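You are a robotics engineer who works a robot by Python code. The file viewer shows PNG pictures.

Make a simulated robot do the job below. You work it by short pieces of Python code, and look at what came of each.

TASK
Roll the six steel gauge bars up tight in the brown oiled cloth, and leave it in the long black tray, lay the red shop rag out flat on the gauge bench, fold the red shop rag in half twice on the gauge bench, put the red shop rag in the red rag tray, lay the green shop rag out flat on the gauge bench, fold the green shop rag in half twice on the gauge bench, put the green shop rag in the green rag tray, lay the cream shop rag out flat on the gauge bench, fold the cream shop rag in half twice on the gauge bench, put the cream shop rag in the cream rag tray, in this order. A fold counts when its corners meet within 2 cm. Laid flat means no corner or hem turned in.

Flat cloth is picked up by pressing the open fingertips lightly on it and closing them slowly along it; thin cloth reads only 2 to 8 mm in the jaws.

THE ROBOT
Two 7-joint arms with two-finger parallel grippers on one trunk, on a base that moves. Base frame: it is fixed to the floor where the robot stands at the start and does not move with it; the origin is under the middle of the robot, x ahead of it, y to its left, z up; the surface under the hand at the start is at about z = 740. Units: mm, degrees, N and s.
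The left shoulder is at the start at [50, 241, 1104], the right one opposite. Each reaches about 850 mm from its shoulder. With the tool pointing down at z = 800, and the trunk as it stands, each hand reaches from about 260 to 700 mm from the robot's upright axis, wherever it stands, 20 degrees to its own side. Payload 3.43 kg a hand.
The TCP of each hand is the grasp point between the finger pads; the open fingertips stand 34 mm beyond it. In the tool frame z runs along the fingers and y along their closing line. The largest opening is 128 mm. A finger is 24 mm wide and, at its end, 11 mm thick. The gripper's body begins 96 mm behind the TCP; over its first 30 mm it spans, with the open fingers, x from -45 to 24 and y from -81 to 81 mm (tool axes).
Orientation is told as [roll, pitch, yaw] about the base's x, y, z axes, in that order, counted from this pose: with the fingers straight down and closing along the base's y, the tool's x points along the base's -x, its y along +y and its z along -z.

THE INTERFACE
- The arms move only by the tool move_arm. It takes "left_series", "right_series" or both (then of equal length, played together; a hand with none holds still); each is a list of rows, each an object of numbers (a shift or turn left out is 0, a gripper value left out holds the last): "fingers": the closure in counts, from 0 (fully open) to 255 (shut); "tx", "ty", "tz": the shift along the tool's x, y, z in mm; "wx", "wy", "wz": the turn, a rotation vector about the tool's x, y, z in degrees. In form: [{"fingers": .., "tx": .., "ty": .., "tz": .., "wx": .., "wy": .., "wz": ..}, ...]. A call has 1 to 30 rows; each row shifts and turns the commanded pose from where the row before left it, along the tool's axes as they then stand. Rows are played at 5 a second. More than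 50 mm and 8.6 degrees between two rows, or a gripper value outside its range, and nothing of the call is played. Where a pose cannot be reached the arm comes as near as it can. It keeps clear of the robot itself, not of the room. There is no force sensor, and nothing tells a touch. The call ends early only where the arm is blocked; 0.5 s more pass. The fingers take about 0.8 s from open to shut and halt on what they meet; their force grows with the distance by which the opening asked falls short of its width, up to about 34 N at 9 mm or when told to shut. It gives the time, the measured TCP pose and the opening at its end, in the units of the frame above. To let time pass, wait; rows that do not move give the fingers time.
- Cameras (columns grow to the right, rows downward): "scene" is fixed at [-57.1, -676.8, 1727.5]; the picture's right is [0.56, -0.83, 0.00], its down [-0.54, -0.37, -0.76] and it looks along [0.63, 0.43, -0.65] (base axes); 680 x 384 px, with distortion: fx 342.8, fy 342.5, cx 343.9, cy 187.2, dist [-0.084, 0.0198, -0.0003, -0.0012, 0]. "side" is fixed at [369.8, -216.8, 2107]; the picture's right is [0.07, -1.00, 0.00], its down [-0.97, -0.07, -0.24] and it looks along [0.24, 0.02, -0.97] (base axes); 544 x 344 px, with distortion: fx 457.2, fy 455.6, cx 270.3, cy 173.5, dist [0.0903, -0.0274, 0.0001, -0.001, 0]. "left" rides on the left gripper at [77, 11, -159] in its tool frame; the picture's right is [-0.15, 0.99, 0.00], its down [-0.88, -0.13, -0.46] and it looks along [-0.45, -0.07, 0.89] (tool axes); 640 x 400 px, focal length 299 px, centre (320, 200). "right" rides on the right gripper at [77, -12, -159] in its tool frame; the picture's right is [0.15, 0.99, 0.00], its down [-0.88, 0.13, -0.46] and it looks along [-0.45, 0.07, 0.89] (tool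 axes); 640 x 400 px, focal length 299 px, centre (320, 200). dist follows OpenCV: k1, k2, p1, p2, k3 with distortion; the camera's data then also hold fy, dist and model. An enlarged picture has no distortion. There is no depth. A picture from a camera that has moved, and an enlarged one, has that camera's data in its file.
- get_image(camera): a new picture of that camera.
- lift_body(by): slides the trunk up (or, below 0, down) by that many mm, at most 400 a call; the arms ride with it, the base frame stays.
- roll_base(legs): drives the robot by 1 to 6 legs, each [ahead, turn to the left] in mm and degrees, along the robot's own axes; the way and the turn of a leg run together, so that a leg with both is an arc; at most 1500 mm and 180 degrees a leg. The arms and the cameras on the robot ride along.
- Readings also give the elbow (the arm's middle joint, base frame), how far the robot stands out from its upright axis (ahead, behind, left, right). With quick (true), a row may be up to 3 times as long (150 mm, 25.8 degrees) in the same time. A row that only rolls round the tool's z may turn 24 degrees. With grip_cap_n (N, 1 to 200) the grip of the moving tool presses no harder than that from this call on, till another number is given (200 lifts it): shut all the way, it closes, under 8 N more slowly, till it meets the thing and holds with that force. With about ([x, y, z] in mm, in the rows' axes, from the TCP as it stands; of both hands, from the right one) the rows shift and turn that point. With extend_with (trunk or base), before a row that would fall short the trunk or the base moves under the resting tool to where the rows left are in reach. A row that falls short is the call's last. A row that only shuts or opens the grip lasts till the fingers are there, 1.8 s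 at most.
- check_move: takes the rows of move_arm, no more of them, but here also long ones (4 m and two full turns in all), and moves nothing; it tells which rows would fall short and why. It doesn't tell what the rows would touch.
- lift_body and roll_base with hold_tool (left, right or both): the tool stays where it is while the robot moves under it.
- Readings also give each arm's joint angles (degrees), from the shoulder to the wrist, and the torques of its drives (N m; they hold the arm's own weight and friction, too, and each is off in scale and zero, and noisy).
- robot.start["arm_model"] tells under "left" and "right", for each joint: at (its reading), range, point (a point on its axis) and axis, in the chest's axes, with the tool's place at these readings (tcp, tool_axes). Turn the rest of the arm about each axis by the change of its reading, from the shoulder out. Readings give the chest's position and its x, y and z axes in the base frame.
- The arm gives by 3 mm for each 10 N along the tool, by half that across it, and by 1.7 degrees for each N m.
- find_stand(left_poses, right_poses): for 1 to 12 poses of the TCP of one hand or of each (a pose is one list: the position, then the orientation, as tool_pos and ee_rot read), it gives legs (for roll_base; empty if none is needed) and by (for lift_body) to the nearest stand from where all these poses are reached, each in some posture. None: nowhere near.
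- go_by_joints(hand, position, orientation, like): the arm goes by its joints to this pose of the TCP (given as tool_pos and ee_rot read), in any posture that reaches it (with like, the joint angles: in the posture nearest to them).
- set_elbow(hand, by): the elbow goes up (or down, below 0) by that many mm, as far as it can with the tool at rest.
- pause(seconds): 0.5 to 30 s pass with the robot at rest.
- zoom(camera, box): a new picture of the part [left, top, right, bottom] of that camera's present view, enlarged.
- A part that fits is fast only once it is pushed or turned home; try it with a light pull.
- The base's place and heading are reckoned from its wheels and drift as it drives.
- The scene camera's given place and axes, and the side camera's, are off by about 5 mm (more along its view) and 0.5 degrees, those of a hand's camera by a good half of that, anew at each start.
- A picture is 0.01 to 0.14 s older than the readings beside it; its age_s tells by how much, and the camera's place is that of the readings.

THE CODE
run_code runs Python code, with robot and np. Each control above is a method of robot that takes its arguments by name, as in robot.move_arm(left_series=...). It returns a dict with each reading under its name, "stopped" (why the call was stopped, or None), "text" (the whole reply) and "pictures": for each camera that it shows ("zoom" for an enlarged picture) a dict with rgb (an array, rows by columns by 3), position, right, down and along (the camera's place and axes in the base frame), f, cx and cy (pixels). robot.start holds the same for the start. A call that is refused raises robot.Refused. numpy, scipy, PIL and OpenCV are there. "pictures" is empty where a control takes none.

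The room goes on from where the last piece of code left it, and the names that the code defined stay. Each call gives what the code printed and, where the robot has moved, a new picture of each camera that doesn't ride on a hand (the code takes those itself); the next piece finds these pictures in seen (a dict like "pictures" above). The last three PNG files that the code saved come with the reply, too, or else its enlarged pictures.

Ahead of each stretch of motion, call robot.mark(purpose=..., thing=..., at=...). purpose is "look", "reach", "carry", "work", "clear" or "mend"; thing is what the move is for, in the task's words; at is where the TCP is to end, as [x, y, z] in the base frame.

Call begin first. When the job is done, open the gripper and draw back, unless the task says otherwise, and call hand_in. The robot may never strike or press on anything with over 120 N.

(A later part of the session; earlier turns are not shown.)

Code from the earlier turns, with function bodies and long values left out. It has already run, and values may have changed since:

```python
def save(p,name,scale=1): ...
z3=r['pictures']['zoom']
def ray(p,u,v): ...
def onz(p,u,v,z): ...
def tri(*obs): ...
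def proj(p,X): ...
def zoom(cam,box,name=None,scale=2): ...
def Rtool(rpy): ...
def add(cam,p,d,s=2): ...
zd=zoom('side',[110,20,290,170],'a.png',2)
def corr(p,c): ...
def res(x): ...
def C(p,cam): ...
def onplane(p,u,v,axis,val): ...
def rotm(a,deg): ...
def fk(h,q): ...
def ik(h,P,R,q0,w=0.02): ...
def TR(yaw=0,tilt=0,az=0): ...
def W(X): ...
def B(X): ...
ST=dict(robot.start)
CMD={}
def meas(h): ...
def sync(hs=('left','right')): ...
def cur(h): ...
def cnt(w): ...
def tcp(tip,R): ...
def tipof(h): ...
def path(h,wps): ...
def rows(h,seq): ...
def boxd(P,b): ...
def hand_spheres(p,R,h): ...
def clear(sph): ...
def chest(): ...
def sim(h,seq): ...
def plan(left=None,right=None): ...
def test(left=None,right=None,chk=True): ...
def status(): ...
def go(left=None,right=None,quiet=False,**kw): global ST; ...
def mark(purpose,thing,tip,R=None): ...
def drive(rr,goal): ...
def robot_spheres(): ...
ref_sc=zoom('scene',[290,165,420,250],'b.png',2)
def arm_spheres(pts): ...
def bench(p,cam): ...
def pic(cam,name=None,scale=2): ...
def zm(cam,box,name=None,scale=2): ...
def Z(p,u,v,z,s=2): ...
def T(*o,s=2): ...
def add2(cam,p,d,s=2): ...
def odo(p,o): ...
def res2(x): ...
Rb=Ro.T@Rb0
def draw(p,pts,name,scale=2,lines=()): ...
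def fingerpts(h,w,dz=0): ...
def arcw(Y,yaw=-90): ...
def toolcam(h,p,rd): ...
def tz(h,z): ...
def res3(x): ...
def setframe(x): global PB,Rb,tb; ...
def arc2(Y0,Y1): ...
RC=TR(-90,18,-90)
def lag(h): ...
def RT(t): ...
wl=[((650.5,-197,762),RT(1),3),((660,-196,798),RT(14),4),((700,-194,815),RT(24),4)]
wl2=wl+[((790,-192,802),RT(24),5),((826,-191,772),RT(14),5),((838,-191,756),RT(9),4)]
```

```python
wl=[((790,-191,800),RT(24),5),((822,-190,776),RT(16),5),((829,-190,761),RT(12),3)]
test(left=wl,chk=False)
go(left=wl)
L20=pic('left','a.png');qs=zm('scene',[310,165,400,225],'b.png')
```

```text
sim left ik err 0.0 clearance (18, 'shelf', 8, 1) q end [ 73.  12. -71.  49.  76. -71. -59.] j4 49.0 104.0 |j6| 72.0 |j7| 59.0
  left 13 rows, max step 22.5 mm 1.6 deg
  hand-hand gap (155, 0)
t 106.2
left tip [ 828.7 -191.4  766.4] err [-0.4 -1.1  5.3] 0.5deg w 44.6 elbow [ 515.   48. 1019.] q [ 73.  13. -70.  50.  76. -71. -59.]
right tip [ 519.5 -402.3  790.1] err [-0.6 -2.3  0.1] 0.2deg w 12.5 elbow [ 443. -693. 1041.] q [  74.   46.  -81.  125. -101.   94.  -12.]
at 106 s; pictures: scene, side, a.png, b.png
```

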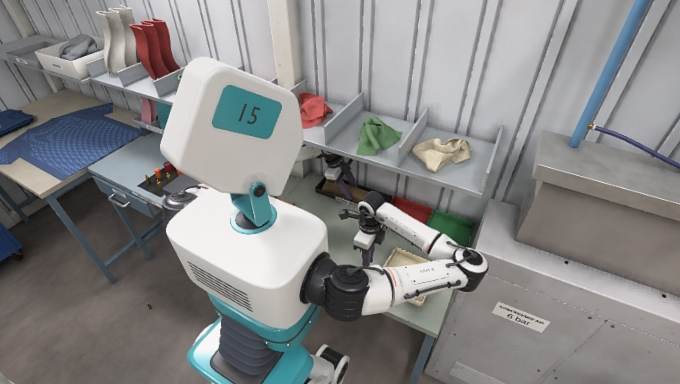

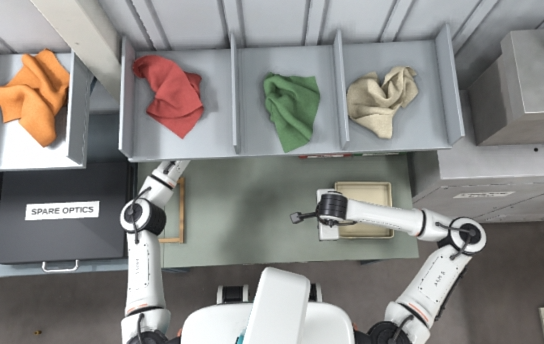

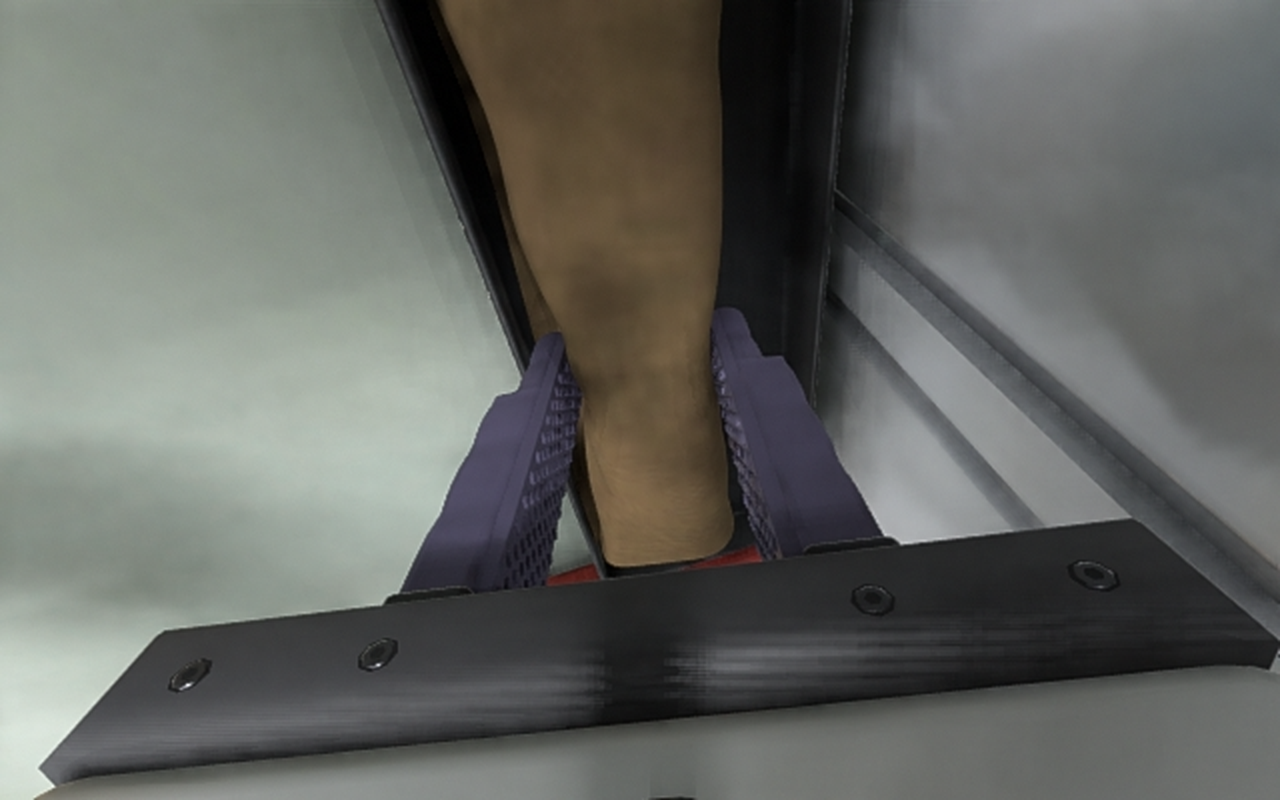

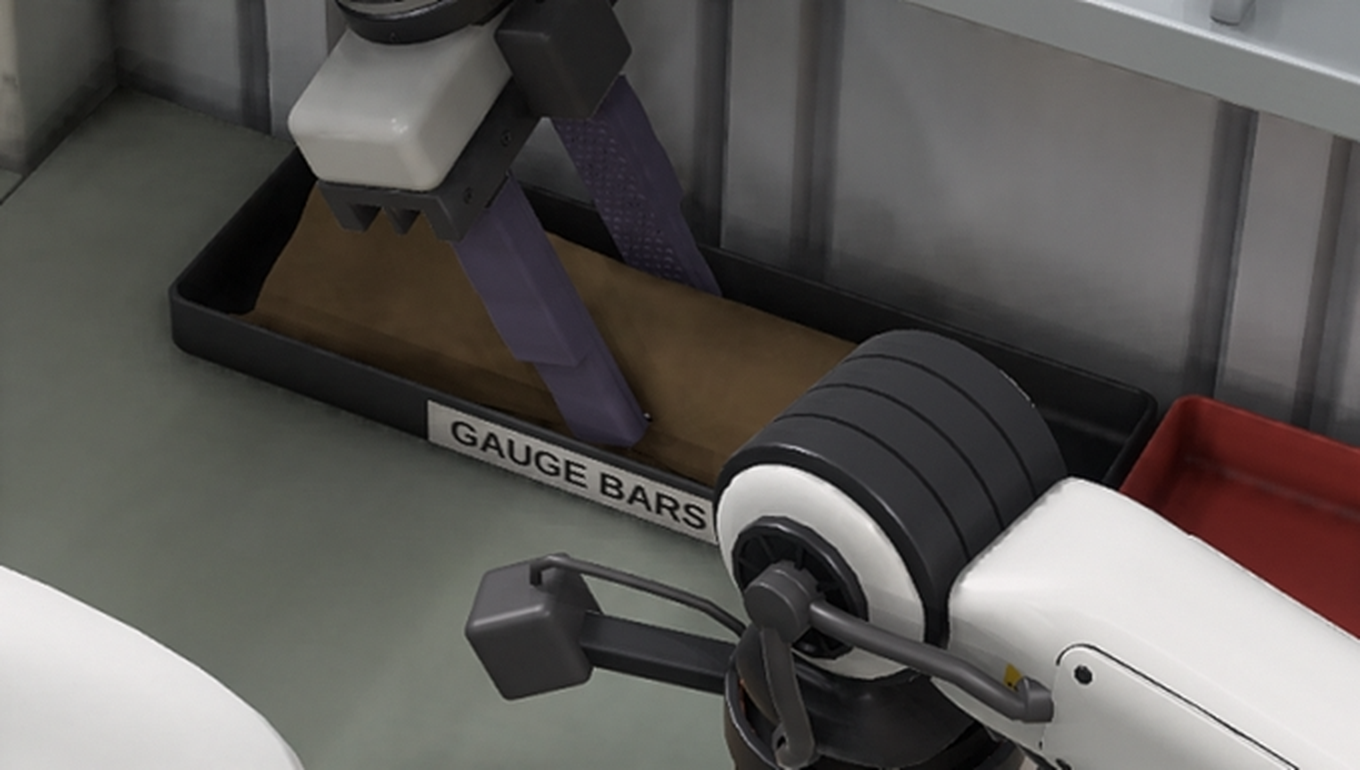

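```python
print('tray NL bottom now',Z(qs,175,342,740),'label',Z(qs,429,442,740),'ref',[Z(bench(ref_sc,'scene'),u,v,740) for u,v in[(323,246),(502,313)]])
print('rim by left cam',[Z(L20,u,v,763) for u,v in[(377,0),(455,200),(520,365),(388,0),(468,200),(530,362)]],'far rim',[Z(L20,u,v,763) for u,v in[(848,10),(828,280)]])
p,R=meas('left');p=B(p);R=Rb.T@R
print('near finger',[p+R@[x,-(22.3+t),zz] for x,t,zz in[(12,0,34),(12,11,34),(12,11,20),(12,11,9),(12,16,9)]])
q1=zm('left',[220,110,320,230],'a.png');q2=zm('scene',[335,185,365,210],'b.png')
print(ST['left_joint torques'])
```

```text
tray NL bottom now [792.6 -28.3 740. ] label [ 789.7 -129.1  740. ] ref [array([789.5, -29.9, 740. ]), array([ 788.8, -129.4,  740. ])]
rim by left cam [array([786.1, -79.8, 763. ]), array([ 786.2, -125.4,  763. ]), array([ 786.5, -185.1,  763. ]), array([788.3, -80.2, 763. ]), array([ 789.4, -126.3,  763. ]), array([ 789.9, -185. ,  763. ])] far rim [array([ 896.2, -103.3,  763. ]), array([ 897.6, -185.9,  763. ])]
near finger [array([ 807.7, -180. ,  758. ]), array([ 796.9, -180.1,  755.7]), array([ 794.1, -175.7,  768.7]), array([ 791.9, -172.2,  778.9]), array([ 787. , -172.2,  777.8])]
[17.16, 0.15, 5.48, 3.37, -0.16, 1.2, -0.02]
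at 106 s; pictures: a.png, b.png
```

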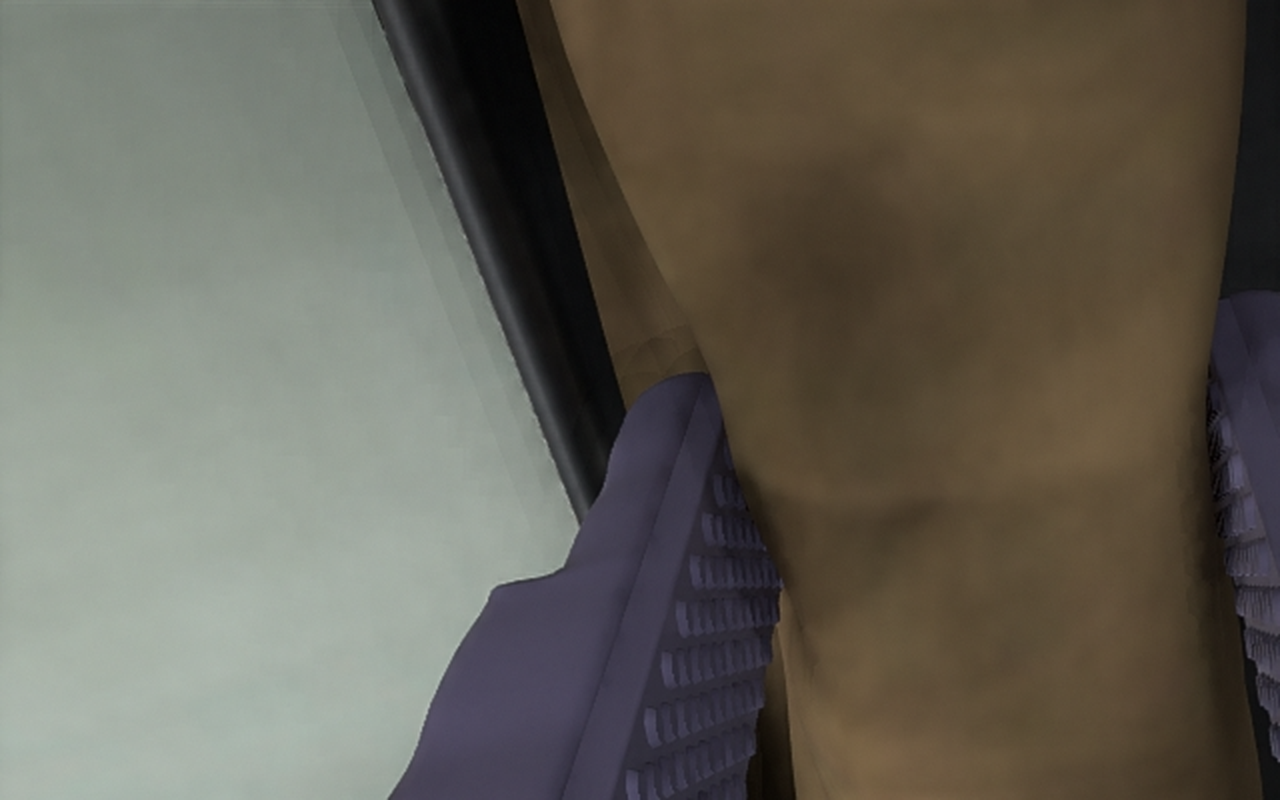

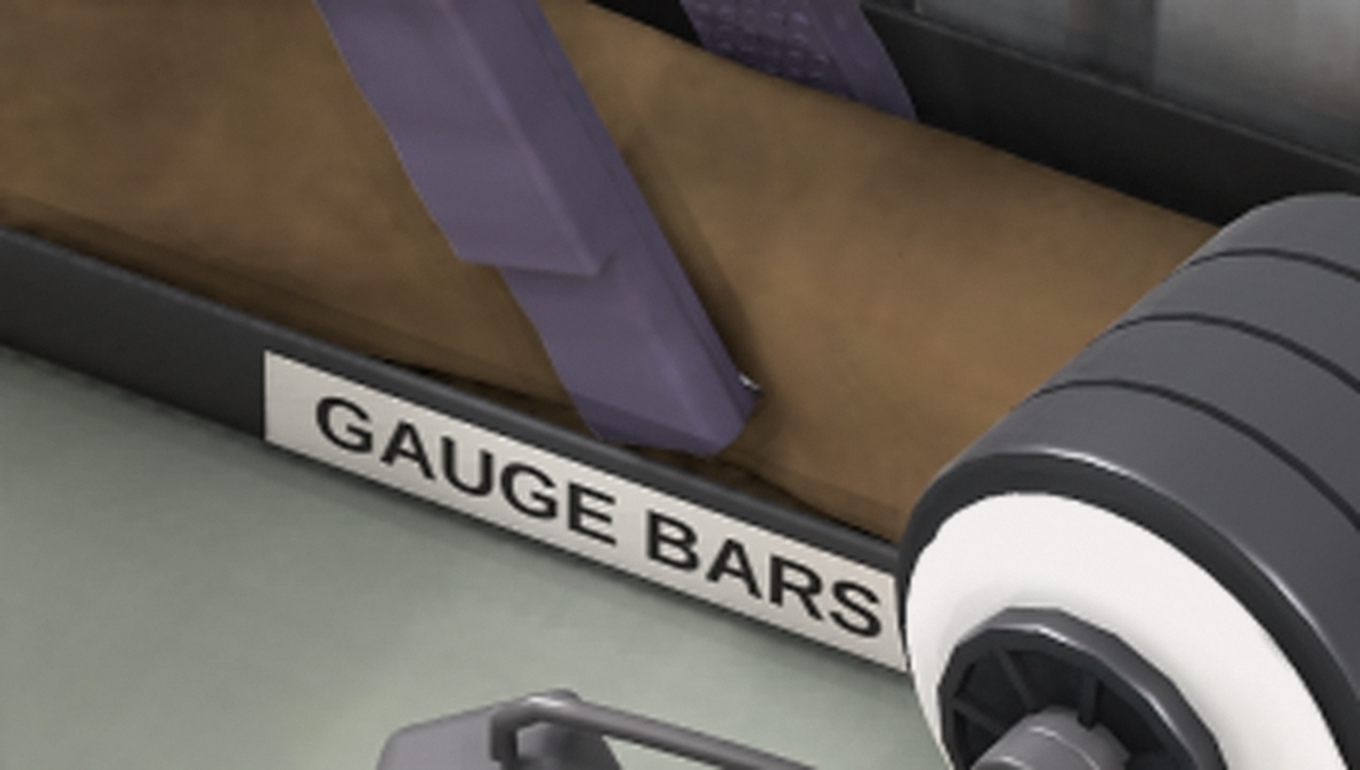

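```python
wl=[((831,-190,760.5),RT(6.5),3)]
test(left=wl,chk=True)
go(left=wl)
mark('clear','brown oiled cloth roll with the six steel gauge bars',(720,-170,805),RT(24))
go(left=[(None,None,1,54)])
L20=pic('left','a.png')
wl=[((830,-180,790),RT(15),4),((800,-172,800),RT(24),3),((720,-170,805),RT(24),3)]
test(left=wl,chk=False)
```

```text
sim left ik err 0.0 clearance (6, 'wall', 13, 2) q end [ 76.   5. -69.  32.  80. -75. -67.] j4 32.0 44.0 |j6| 75.0 |j7| 67.0
  left 3 rows, max step 1.9 mm 1.8 deg
  hand-hand gap (230, 2)
   every row is in reach
t 107.2
left tip [ 830.6 -189.7  764.3] err [-0.4  0.5  3.7] 0.4deg w 44.6 elbow [ 523.   11. 1034.] q [ 76.   5. -68.  33.  80. -75. -67.]
right tip [ 519.4 -402.3  790. ] err [-0.6 -2.3 -0. ] 0.2deg w 12.5 elbow [ 443. -693. 1041.] q [  74.   46.  -81.  125. -101.   94.  -12.]
t 108.4
left tip [ 831.9 -190.9  762.8] err [ 0.9 -1.1  2.3] 0.3deg w 54.3 elbow [ 524.    3. 1034.] q [ 76.   4. -68.  31.  79. -75. -68.]
right tip [ 519.4 -401.6  790.4] err [-0.7 -1.6  0.4] 0.2deg w 12.5 elbow [ 437. -690. 1042.] q [  74.   45.  -81.  125. -101.   94.  -12.]
 sim left ik err 0.0 clearance (11, 'wall', 13, 0) q end [ 66.  37. -71. 104.  60. -71. -30.] j4 40.0 104.0 |j6| 74.0 |j7| 64.0
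  left 10 rows, max step 33.6 mm 3.0 deg
  hand-hand gap (178, 9)
at 108 s; pictures: scene, side, a.png
```

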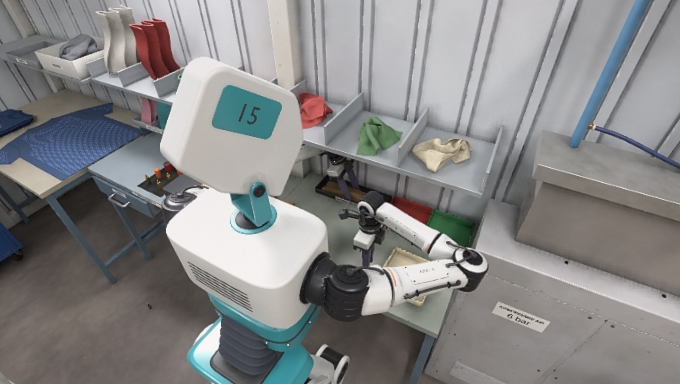

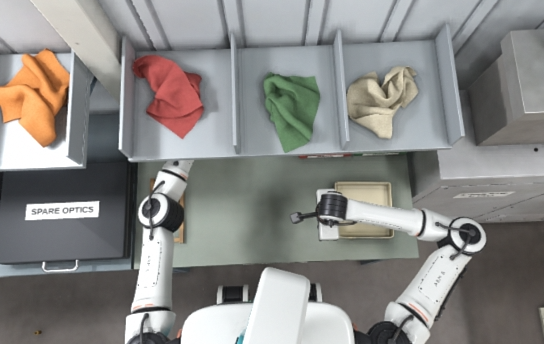

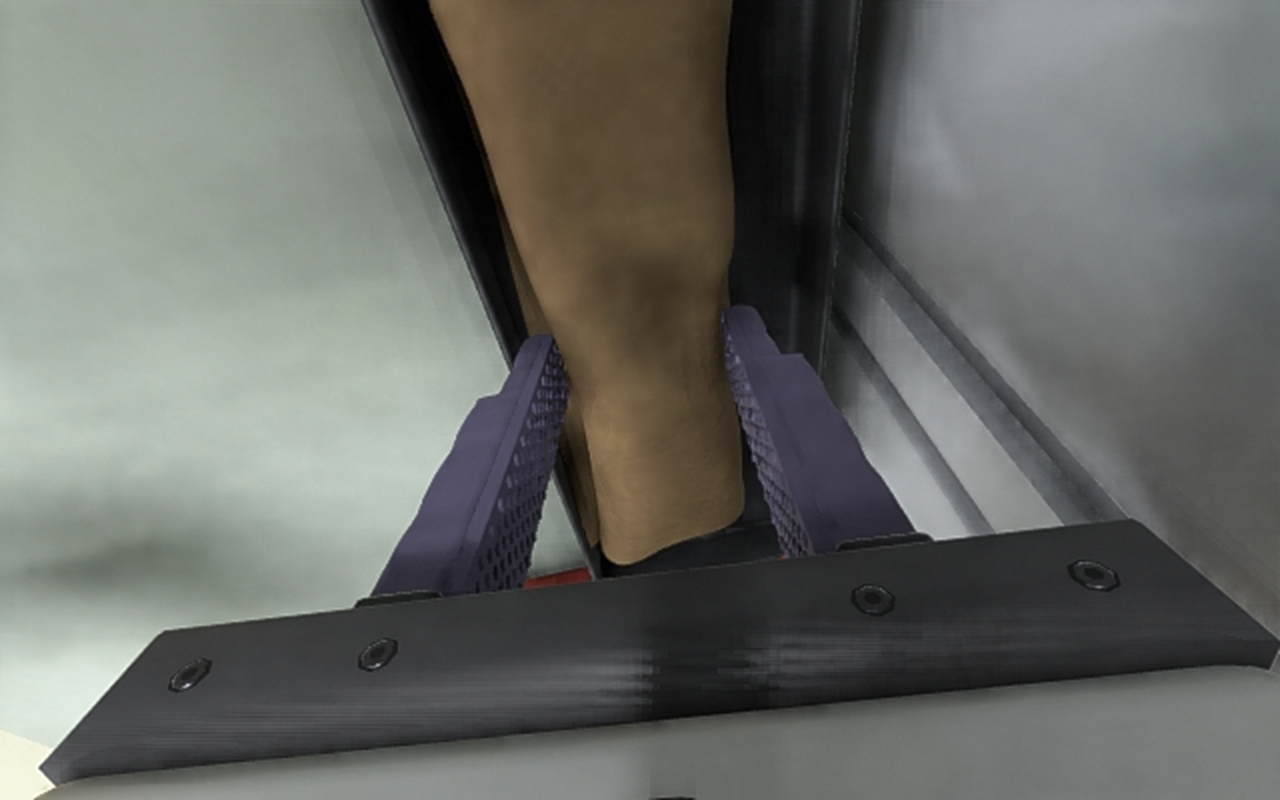

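```python
Rv=rotm([0,-1,0],20)@TR(-90,28,-90)
wl=[((830,-181,786),RT(12),3),((822,-140,797),RT(19),3),((800,-50,800),Rv,4)]
test(left=wl)
mark('clear','brown oiled cloth roll with the six steel gauge bars',(800,-50,800),Rv)
go(left=wl)
L21=pic('left','a.png');qs=zm('scene',[310,165,400,225],'b.png')
print(proj(L21,[830,-60,755]))
```

```text
sim left ik err 0.0 clearance (11, 'wall', 13, 0) q end [ 64.  42. -60.  75.  87. -66. -71.] j4 39.0 75.0 |j6| 75.0 |j7| 71.0
  left 10 rows, max step 29.9 mm 2.5 deg
  hand-hand gap (240, 0)
   every row is in reach
t 111.3
left tip [800.6 -50.1 800.4] err [ 0.5 -0.2  0.4] 0.3deg w 54.3 elbow [ 444.  199. 1008.] q [ 66.  43. -63.  74.  88. -65. -71.]
right tip [ 519.4 -401.6  790.4] err [-0.7 -1.6  0.4] 0.2deg w 12.5 elbow [ 437. -690. 1042.] q [  74.   45.  -81.  125. -101.   94.  -12.]
[333.2 131.5]
at 111 s; pictures: scene, side, a.png, b.png
```

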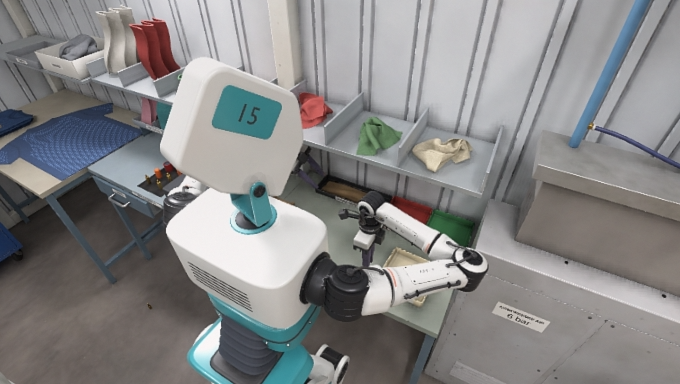

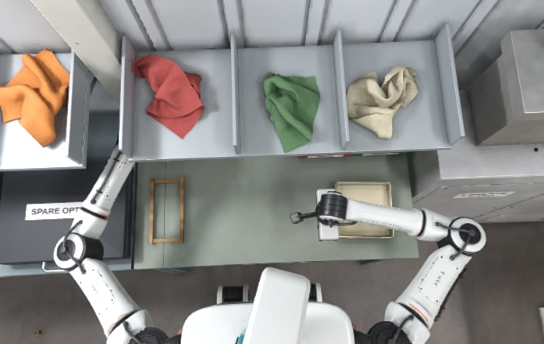

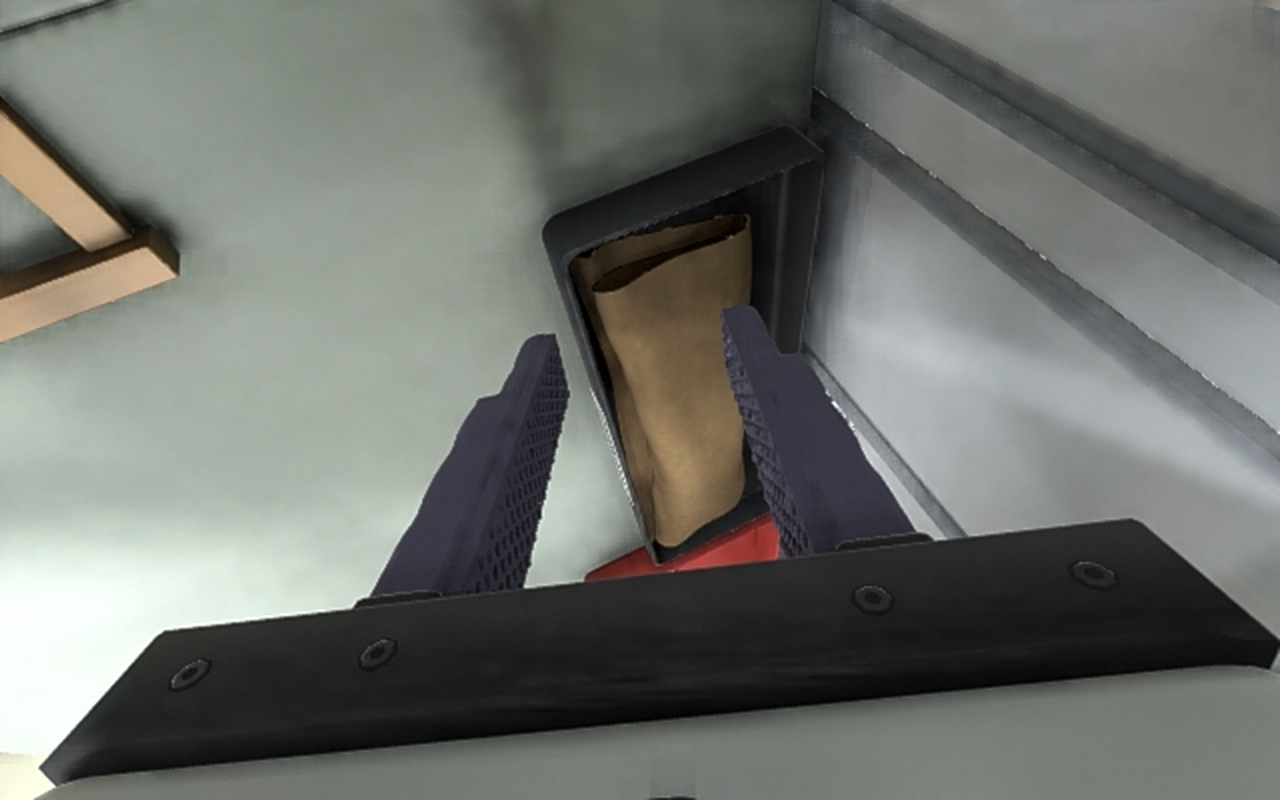

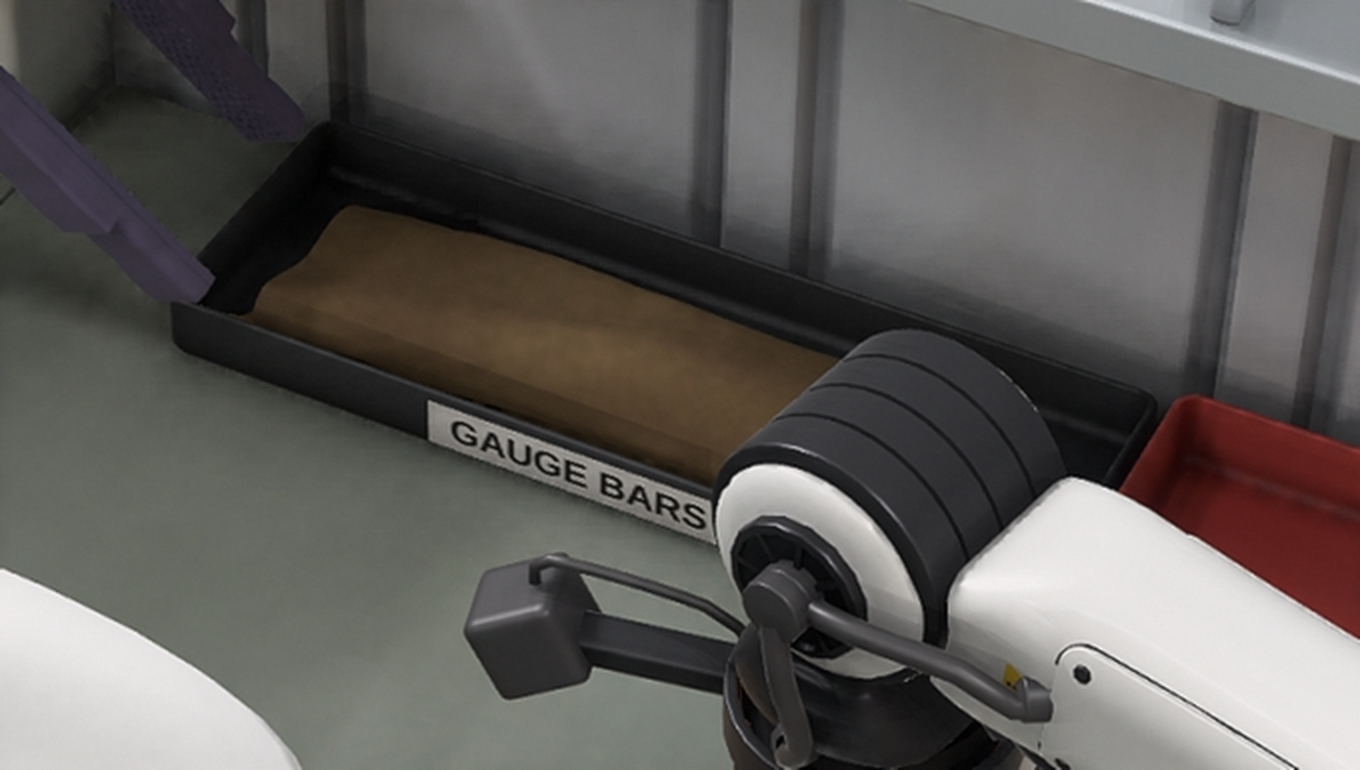

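```python
q1=zm('left',[270,90,395,170],'a.png');q2=zm('left',[270,150,400,290],'b.png')
for n,u,v,zz in [('end near',593,290,756),('end far',750,218,750),('tail corner',577,260,746),('mid near',640,405,760),('mid far',745,420,760)]: print(n,Z(L21,u,v,zz))
print(T((L21,750,218),(qs,348,207)))
zr=zm('side',[125,45,215,145],'c.png')
```

```text
end near [797.5 -57.4 756. ]
end far [871.5 -59.2 750. ]
tail corner [796.4 -48.9 746. ]
mid near [ 804.6 -138.6  760. ]
mid far [ 865.3 -198.3  760. ]
(array([867.7, -53.8, 755.2]), array([0.7, 0.7]))
at 111 s; pictures: a.png, b.png, c.png
```

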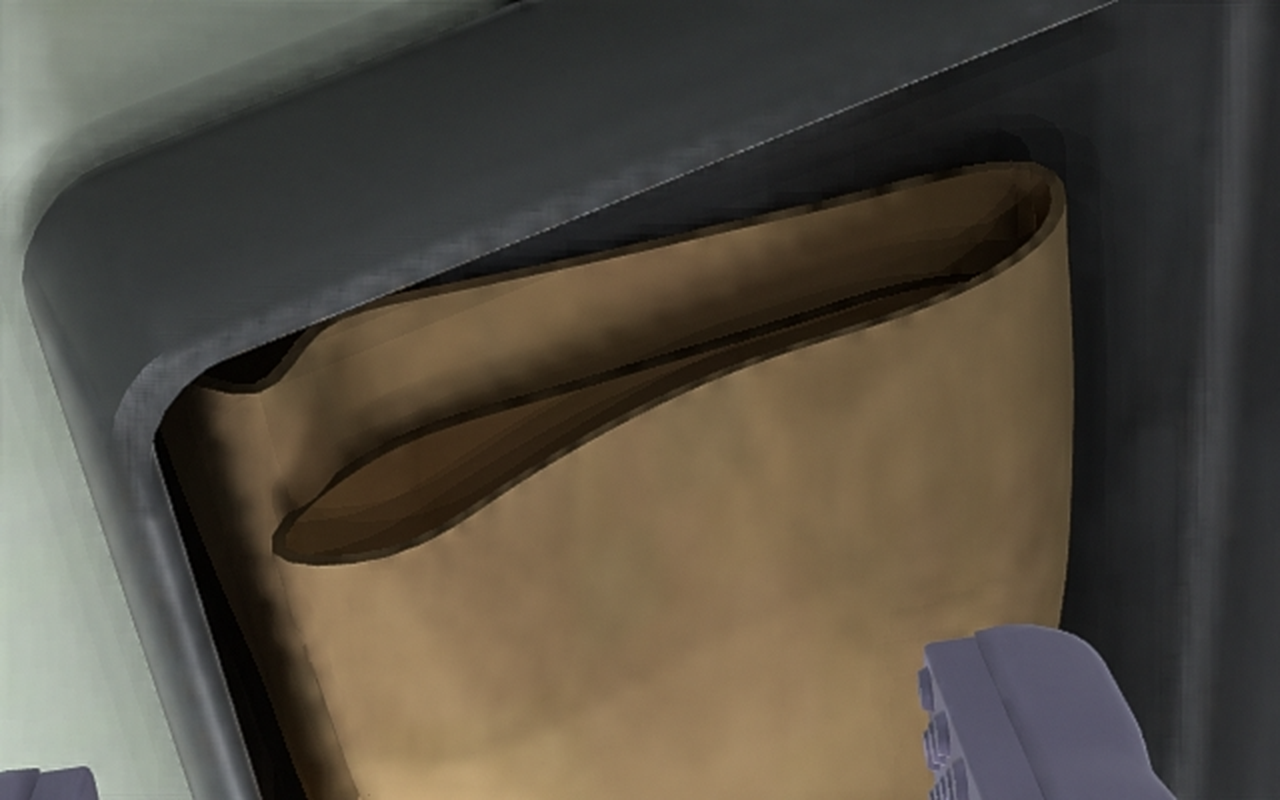

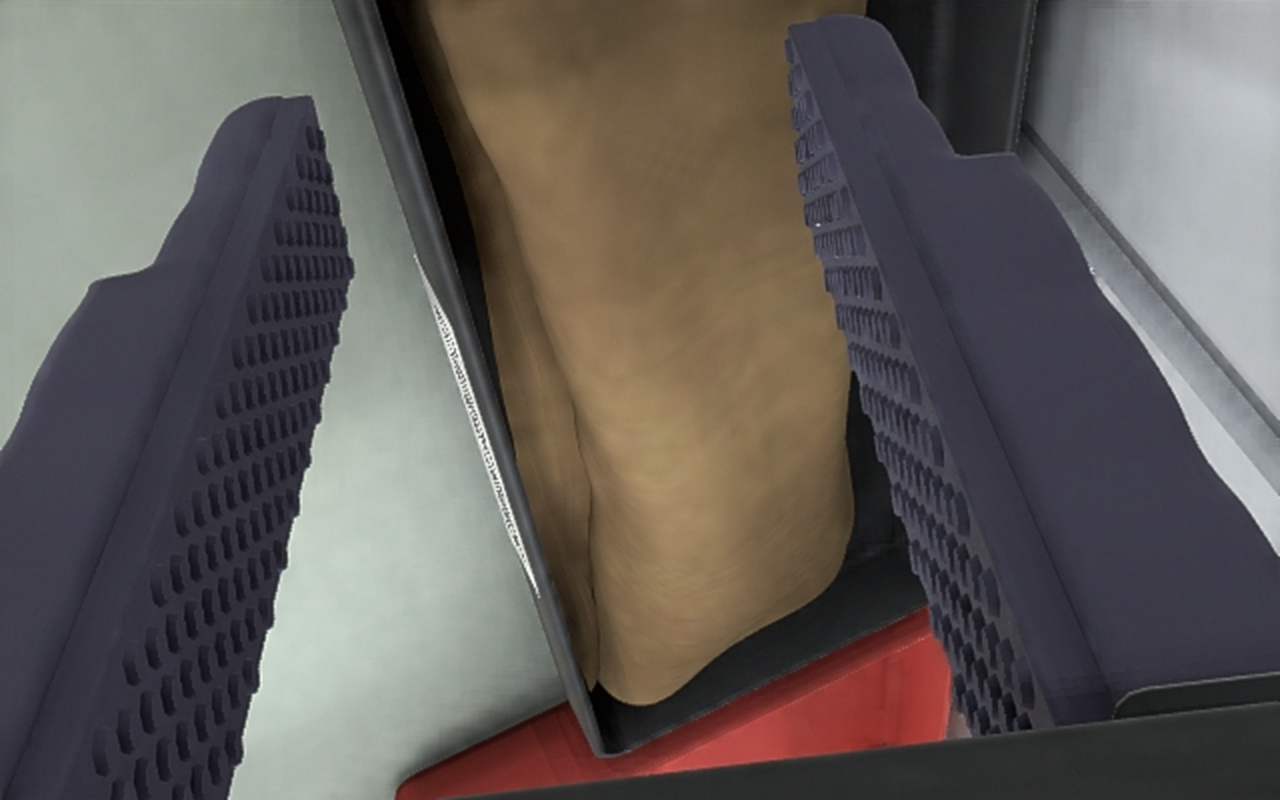

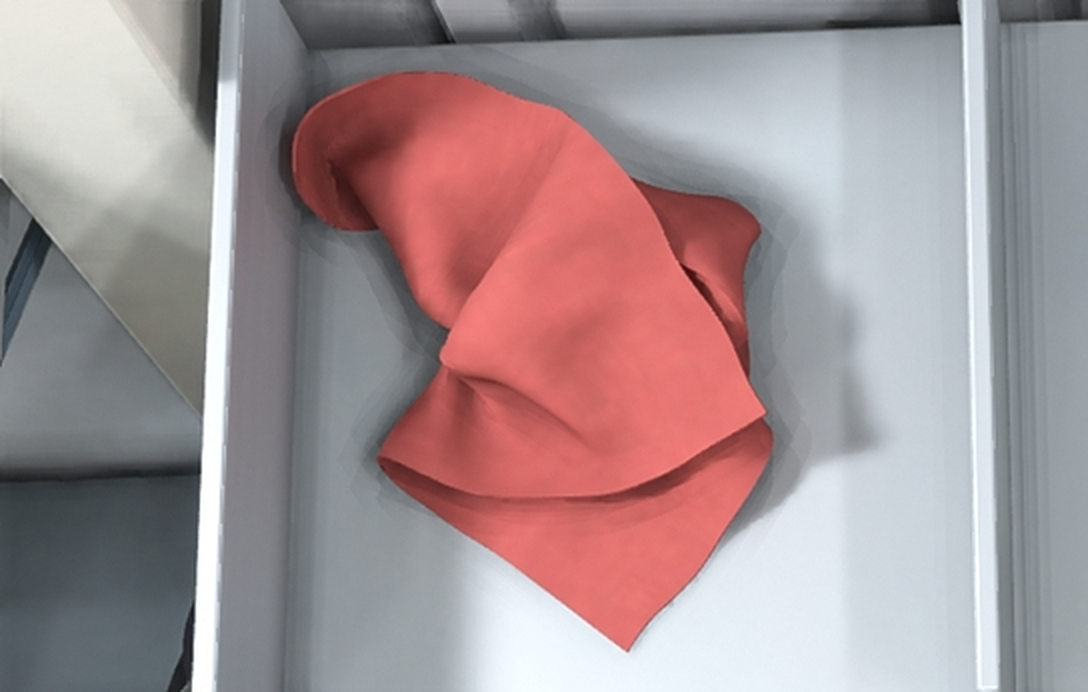

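```python
zsr=zm('scene',[285,85,345,135],'a.png')
A=Z(zr,628,652,1123);e1=Z(zr,480,548,1123)-A;e2=Z(zr,700,572,1123)-A
bis=e1/np.linalg.norm(e1)+e2/np.linalg.norm(e2);azA=np.degrees(np.arctan2(bis[1],bis[0]));print(A,azA,np.degrees(np.arccos(e1@e2/np.linalg.norm(e1)/np.linalg.norm(e2))))
print('B',Z(zr,765,412,1140),'fold',Z(zr,380,460,1130))
c0=chest()[0];print(c0)
def reach(h,tip,R,cz,q0=None):
    q,e=ik(h,tcp(tip,R)-[c0[0],c0[1],cz],R,np.array(ST[h+'_joint angles'] if q0 is None else q0,float))
    pts=fk(h,q)[2]+[c0[0],c0[1],cz]
    return 'e%.0f'%e,q.round(),'elbow',pts[3].round(),clear(hand_spheres(tcp(tip,R),R,h)+arm_spheres(pts))
for cz in(1150,1190,1225):
    print(cz)
    print(reach('left',(703,-60,1122),TR(5,25,5),cz,[90,40,-80,90,70,-100,50]))
    print(reach('left',(703,-60,1122),TR(5,12,5),cz,[90,40,-80,90,70,-100,50]))
    print(reach('left',(460,-125,742),TR(-45,15,-45),cz,[70,40,-80,120,70,-90,30]))
    print(reach('right',(450,-365,742),TR(-90,10,0),cz))
    print(reach('left',(680,-125,765),TR(-90,0,0),cz,[70,20,-80,80,70,-90,-30]))
    print(reach('right',(850,-640,760),TR(0,40,-10),cz,[70,20,-80,80,-90,60,-130]))
```

```text
[ 679.4  -62.  1123. ] 5.59357792344968 93.5136340739202
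B [ 755.5 -109.8 1140. ] fold [ 747.5   20.1 1130. ]
[ 169.  -239.6 1101.4]
1150
('e0', array([ 104.,   35.,  -68.,   97.,   82., -108.,   63.]), 'elbow', array([ 473.,  166., 1221.]), (53, 'd2', 12))
('e0', array([ 105.,   29.,  -68.,   80.,   88., -114.,   56.]), 'elbow', array([ 487.,  137., 1231.]), (64, 'd1', 13))
('e0', array([ 52.,  49., -89., 139.,  42., -79.,  45.]), 'elbow', array([ 389.,  224., 1016.]), (121, 'bench', 13))
('e0', array([  58.,   40.,  -95.,  137., -136.,   92.,    8.]), 'elbow', array([ 430., -665., 1015.]), (99, 'compr', 19))
('e0', array([ 69.,  24., -80.,  80.,  71., -88., -35.]), 'elbow', array([ 492.,  110., 1050.]), (22, 'shelf', 26))
('e0', array([  67.,   51.,  -88.,   74., -133.,   41., -136.]), 'elbow', array([ 413., -709., 1068.]), (-6, 'compr', 10))
1190
('e0', array([ 100.,   38.,  -69.,  102.,   79., -105.,   65.]), 'elbow', array([ 471.,  176., 1240.]), (53, 'd2', 12))
('e0', array([ 101.,   32.,  -70.,   85.,   87., -111.,   58.]), 'elbow', array([ 486.,  149., 1249.]), (64, 'd1', 13))
('e0', array([ 47.,  49., -92., 133.,  36., -74.,  44.]), 'elbow', array([ 380.,  221., 1041.]), (121, 'bench', 13))
('e0', array([  53.,   40.,  -98.,  132., -142.,   88.,    6.]), 'elbow', array([ 419., -664., 1038.]), (118, 'compr', 19))
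('e0', array([ 66.,  23., -81.,  77.,  69., -84., -36.]), 'elbow', array([ 488.,  103., 1073.]), (15, 'shelf', 26))
('e0', array([  63.,   48.,  -88.,   68., -136.,   37., -134.]), 'elbow', array([ 418., -697., 1089.]), (-6, 'compr', 10))
1225
('e0', array([  96.,   39.,  -71.,  105.,   76., -102.,   67.]), 'elbow', array([ 469.,  183., 1257.]), (53, 'd2', 12))
('e0', array([  97.,   34.,  -71.,   89.,   85., -107.,   59.]), 'elbow', array([ 484.,  158., 1266.]), (64, 'd1', 13))
('e0', array([ 44.,  48., -93., 128.,  32., -70.,  43.]), 'elbow', array([ 374.,  217., 1063.]), (121, 'bench', 13))
('e0', array([  50.,   39., -100.,  127., -147.,   84.,    5.]), 'elbow', array([ 410., -661., 1060.]), (122, 'bench', 1))
('e0', array([ 63.,  21., -83.,  73.,  67., -80., -38.]), 'elbow', array([ 484.,   96., 1094.]), (9, 'shelf', 26))
('e0', array([  60.,   44.,  -88.,   62., -138.,   32., -134.]), 'elbow', array([ 423., -683., 1107.]), (-6, 'compr', 10))
at 111 s; pictures: a.png
```

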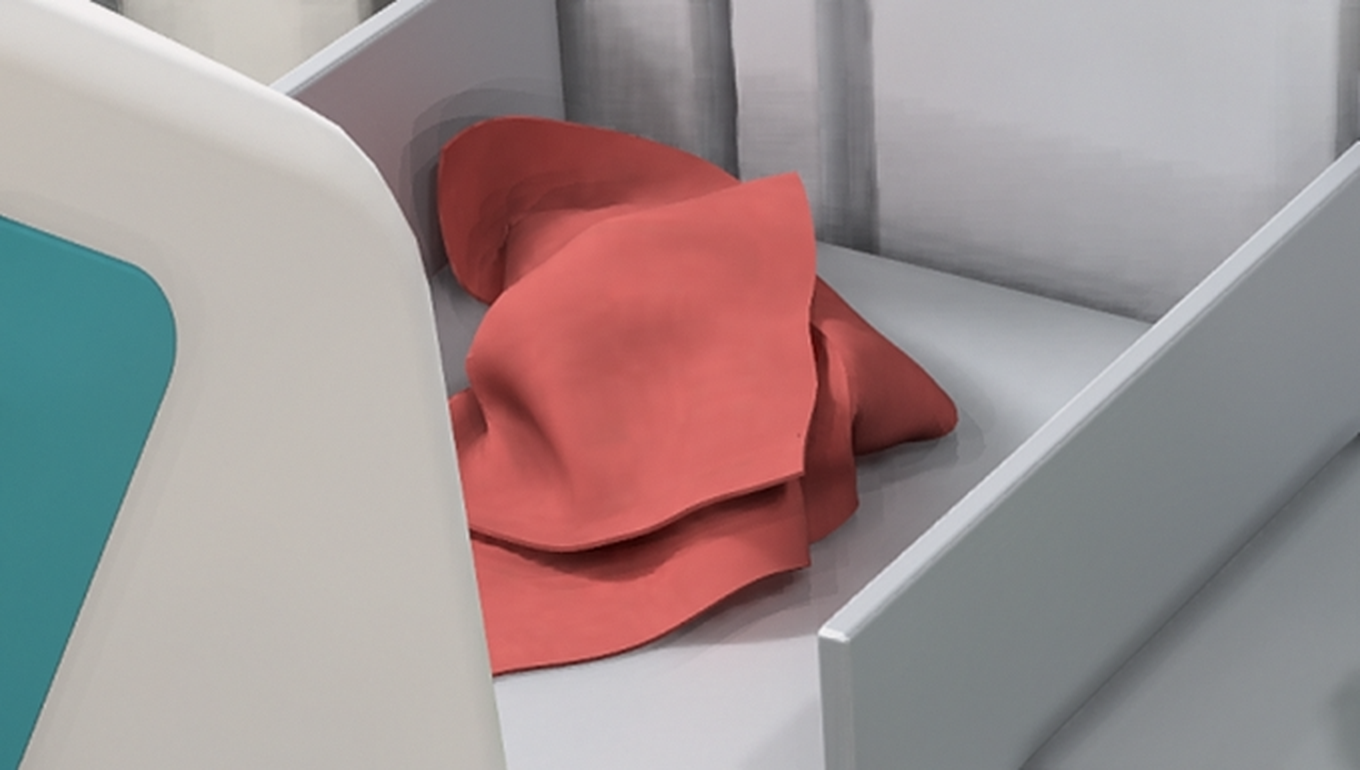

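```python
wl=[((690,-55,812),TR(-60,28,-30),6,40),((590,-58,860),TR(-25,24,-8),6),((575,-60,980),TR(0,22,4),5)]
test(left=wl)
mark('reach','red shop rag',(575,-60,1060))
go(left=wl)
def lift(by,**kw):
    old={h:CMD[h] for h in CMD};z0=ST['trunk travel left (down, up)'][0]
    r=robot.lift_body(by=by,**kw);ST.update(r);print(r['stopped'],r['chest position'],r['trunk travel left (down, up)']);sync();status()
lift(80)
```

```text
sim left ik err 0.0 clearance (24, 'shelf', 29, 3) q end [  86.   44.  -56.  130.   85. -115.   80.] j4 82.0 137.0 |j6| 115.0 |j7| 80.0
  left 17 rows, max step 31.1 mm 5.8 deg
  hand-hand gap (155, 12)
   every row is in reach
t 115.2
left tip [577.5 -60.1 981. ] err [ 2.5 -0.1  1. ] 0.1deg w 40.0 elbow [ 440.  217. 1144.] q [  99.   48.  -71.  130.   89. -105.   81.]
right tip [ 519.2 -401.5  790.6] err [-0.9 -1.4  0.6] 0.2deg w 12.5 elbow [ 437. -689. 1040.] q [  73.   45.  -80.  125. -101.   95.  -12.]
None [191.1, -222.2, 1180.7] [-353.0, 48.0]
left tip [ 576.6  -59.7 1060.2] err [0. 0. 0.] 0.0deg w 40.0 elbow [ 437.  220. 1222.] q [ 100.   48.  -71.  130.   90. -104.   80.]
right tip [ 519.4 -401.8  869.4] err [0. 0. 0.] 0.0deg w 12.5 elbow [ 437. -691. 1118.] q [  74.   45.  -81.  125. -101.   95.  -12.]
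at 117 s; pictures: scene, side
```

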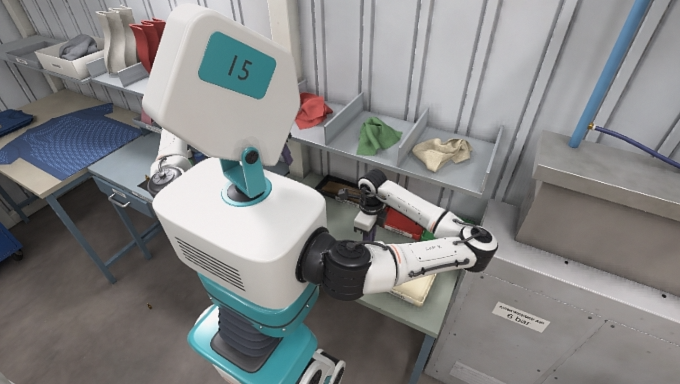

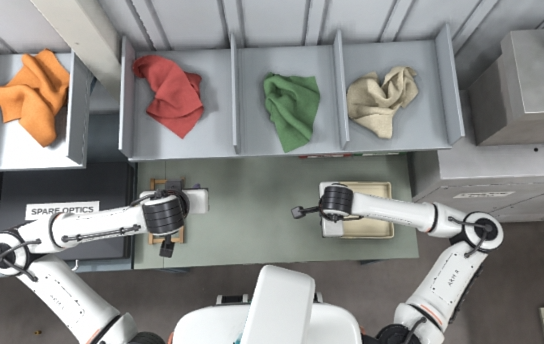

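```python
RA=TR(5.6,14,5.6)
wl=[((605,-61,1135),TR(3,20,5),4),((665,-61,1158),RA,4),((700,-60,1146),RA,3)]
test(left=wl)
mark('reach','red shop rag',(703,-60,1124),RA)
go(left=wl)
L22=pic('left');draw(L22,fingerpts('left',40,-22)+[A],'a.png')
```

```text
sim left ik err 0.0 clearance (83, 'd2', 12, 10) q end [ 107.   32.  -73.   85.   90. -110.   59.] j4 85.0 127.0 |j6| 113.0 |j7| 80.0
  left 11 rows, max step 23.9 mm 1.6 deg
  hand-hand gap (184, 0)
   every row is in reach
t 120.0
left tip [ 699.9  -60.4 1147.8] err [-0.1 -0.4  1.8] 0.1deg w 40.0 elbow [ 466.  156. 1301.] q [ 116.   34.  -85.   85.   98. -103.   58.]
right tip [ 519.7 -400.7  870.2] err [0.2 1.2 0.8] 0.1deg w 12.5 elbow [ 440. -688. 1122.] q [  74.   45.  -81.  125. -101.   95.  -12.]
at 120 s; pictures: scene, side, a.png
```

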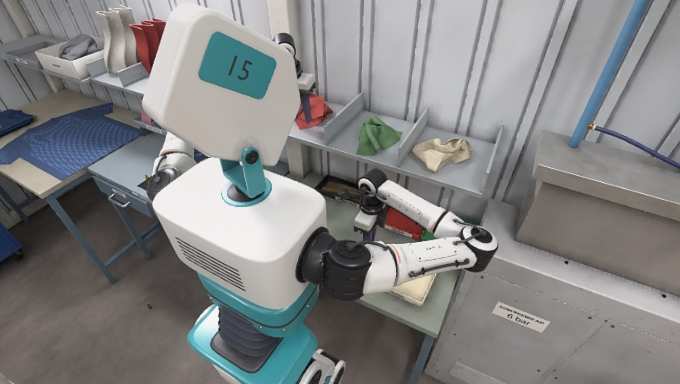

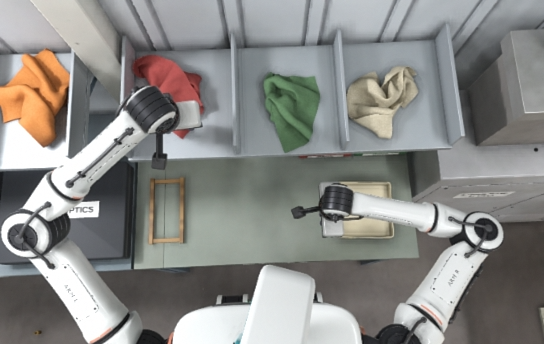

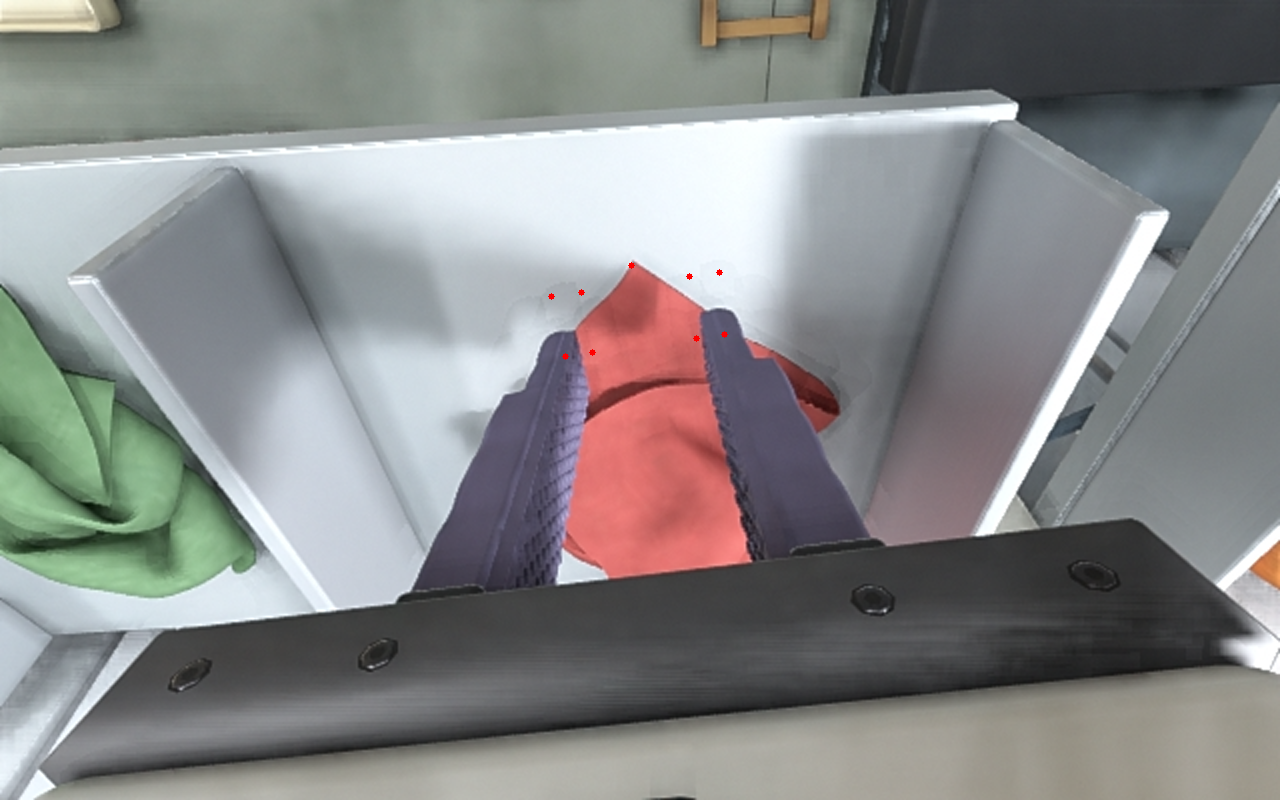

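```python
z3b=bench(z3,'scene')
print(tri((L22,317,130.5),(zr,314,326),(z3b,130,168)))
zdb=bench(zd,'side');print('d2 foot',T((L22,237,168),(zdb,712,614)),'corner',T((L22,1018,103),(zdb,217,643)))
RA=TR(5.6,8,5.6);dA=np.array([np.cos(np.radians(5.6)),np.sin(np.radians(5.6)),0])
PA=np.array([678.5,-61.5,0])+26*dA
go(left=[(PA+[0,0,1131],RA,3),(PA+[0,0,1121.5],RA,3)])
L23=pic('left','a.png')
```

```text
(array([ 678.8,  -61.6, 1123.9]), array([1.4, 0.6, 1. ]))
d2 foot (array([ 641.5, -185.3, 1117.9]), array([1.3, 1.3])) corner (array([ 633.5,   56.1, 1126. ]), array([1.3, 1.3]))
t 121.6
left tip [ 704.9  -59.7 1122.7] err [ 0.5 -0.8  1.2] 0.3deg w 40.0 elbow [ 476.  145. 1291.] q [ 113.   32.  -87.   79.  100. -104.   55.]
right tip [ 519.7 -400.7  870.3] err [0.2 1.2 0.9] 0.1deg w 12.5 elbow [ 437. -690. 1119.] q [  74.   45.  -81.  125. -101.   95.  -12.]
at 122 s; pictures: scene, side, a.png
```

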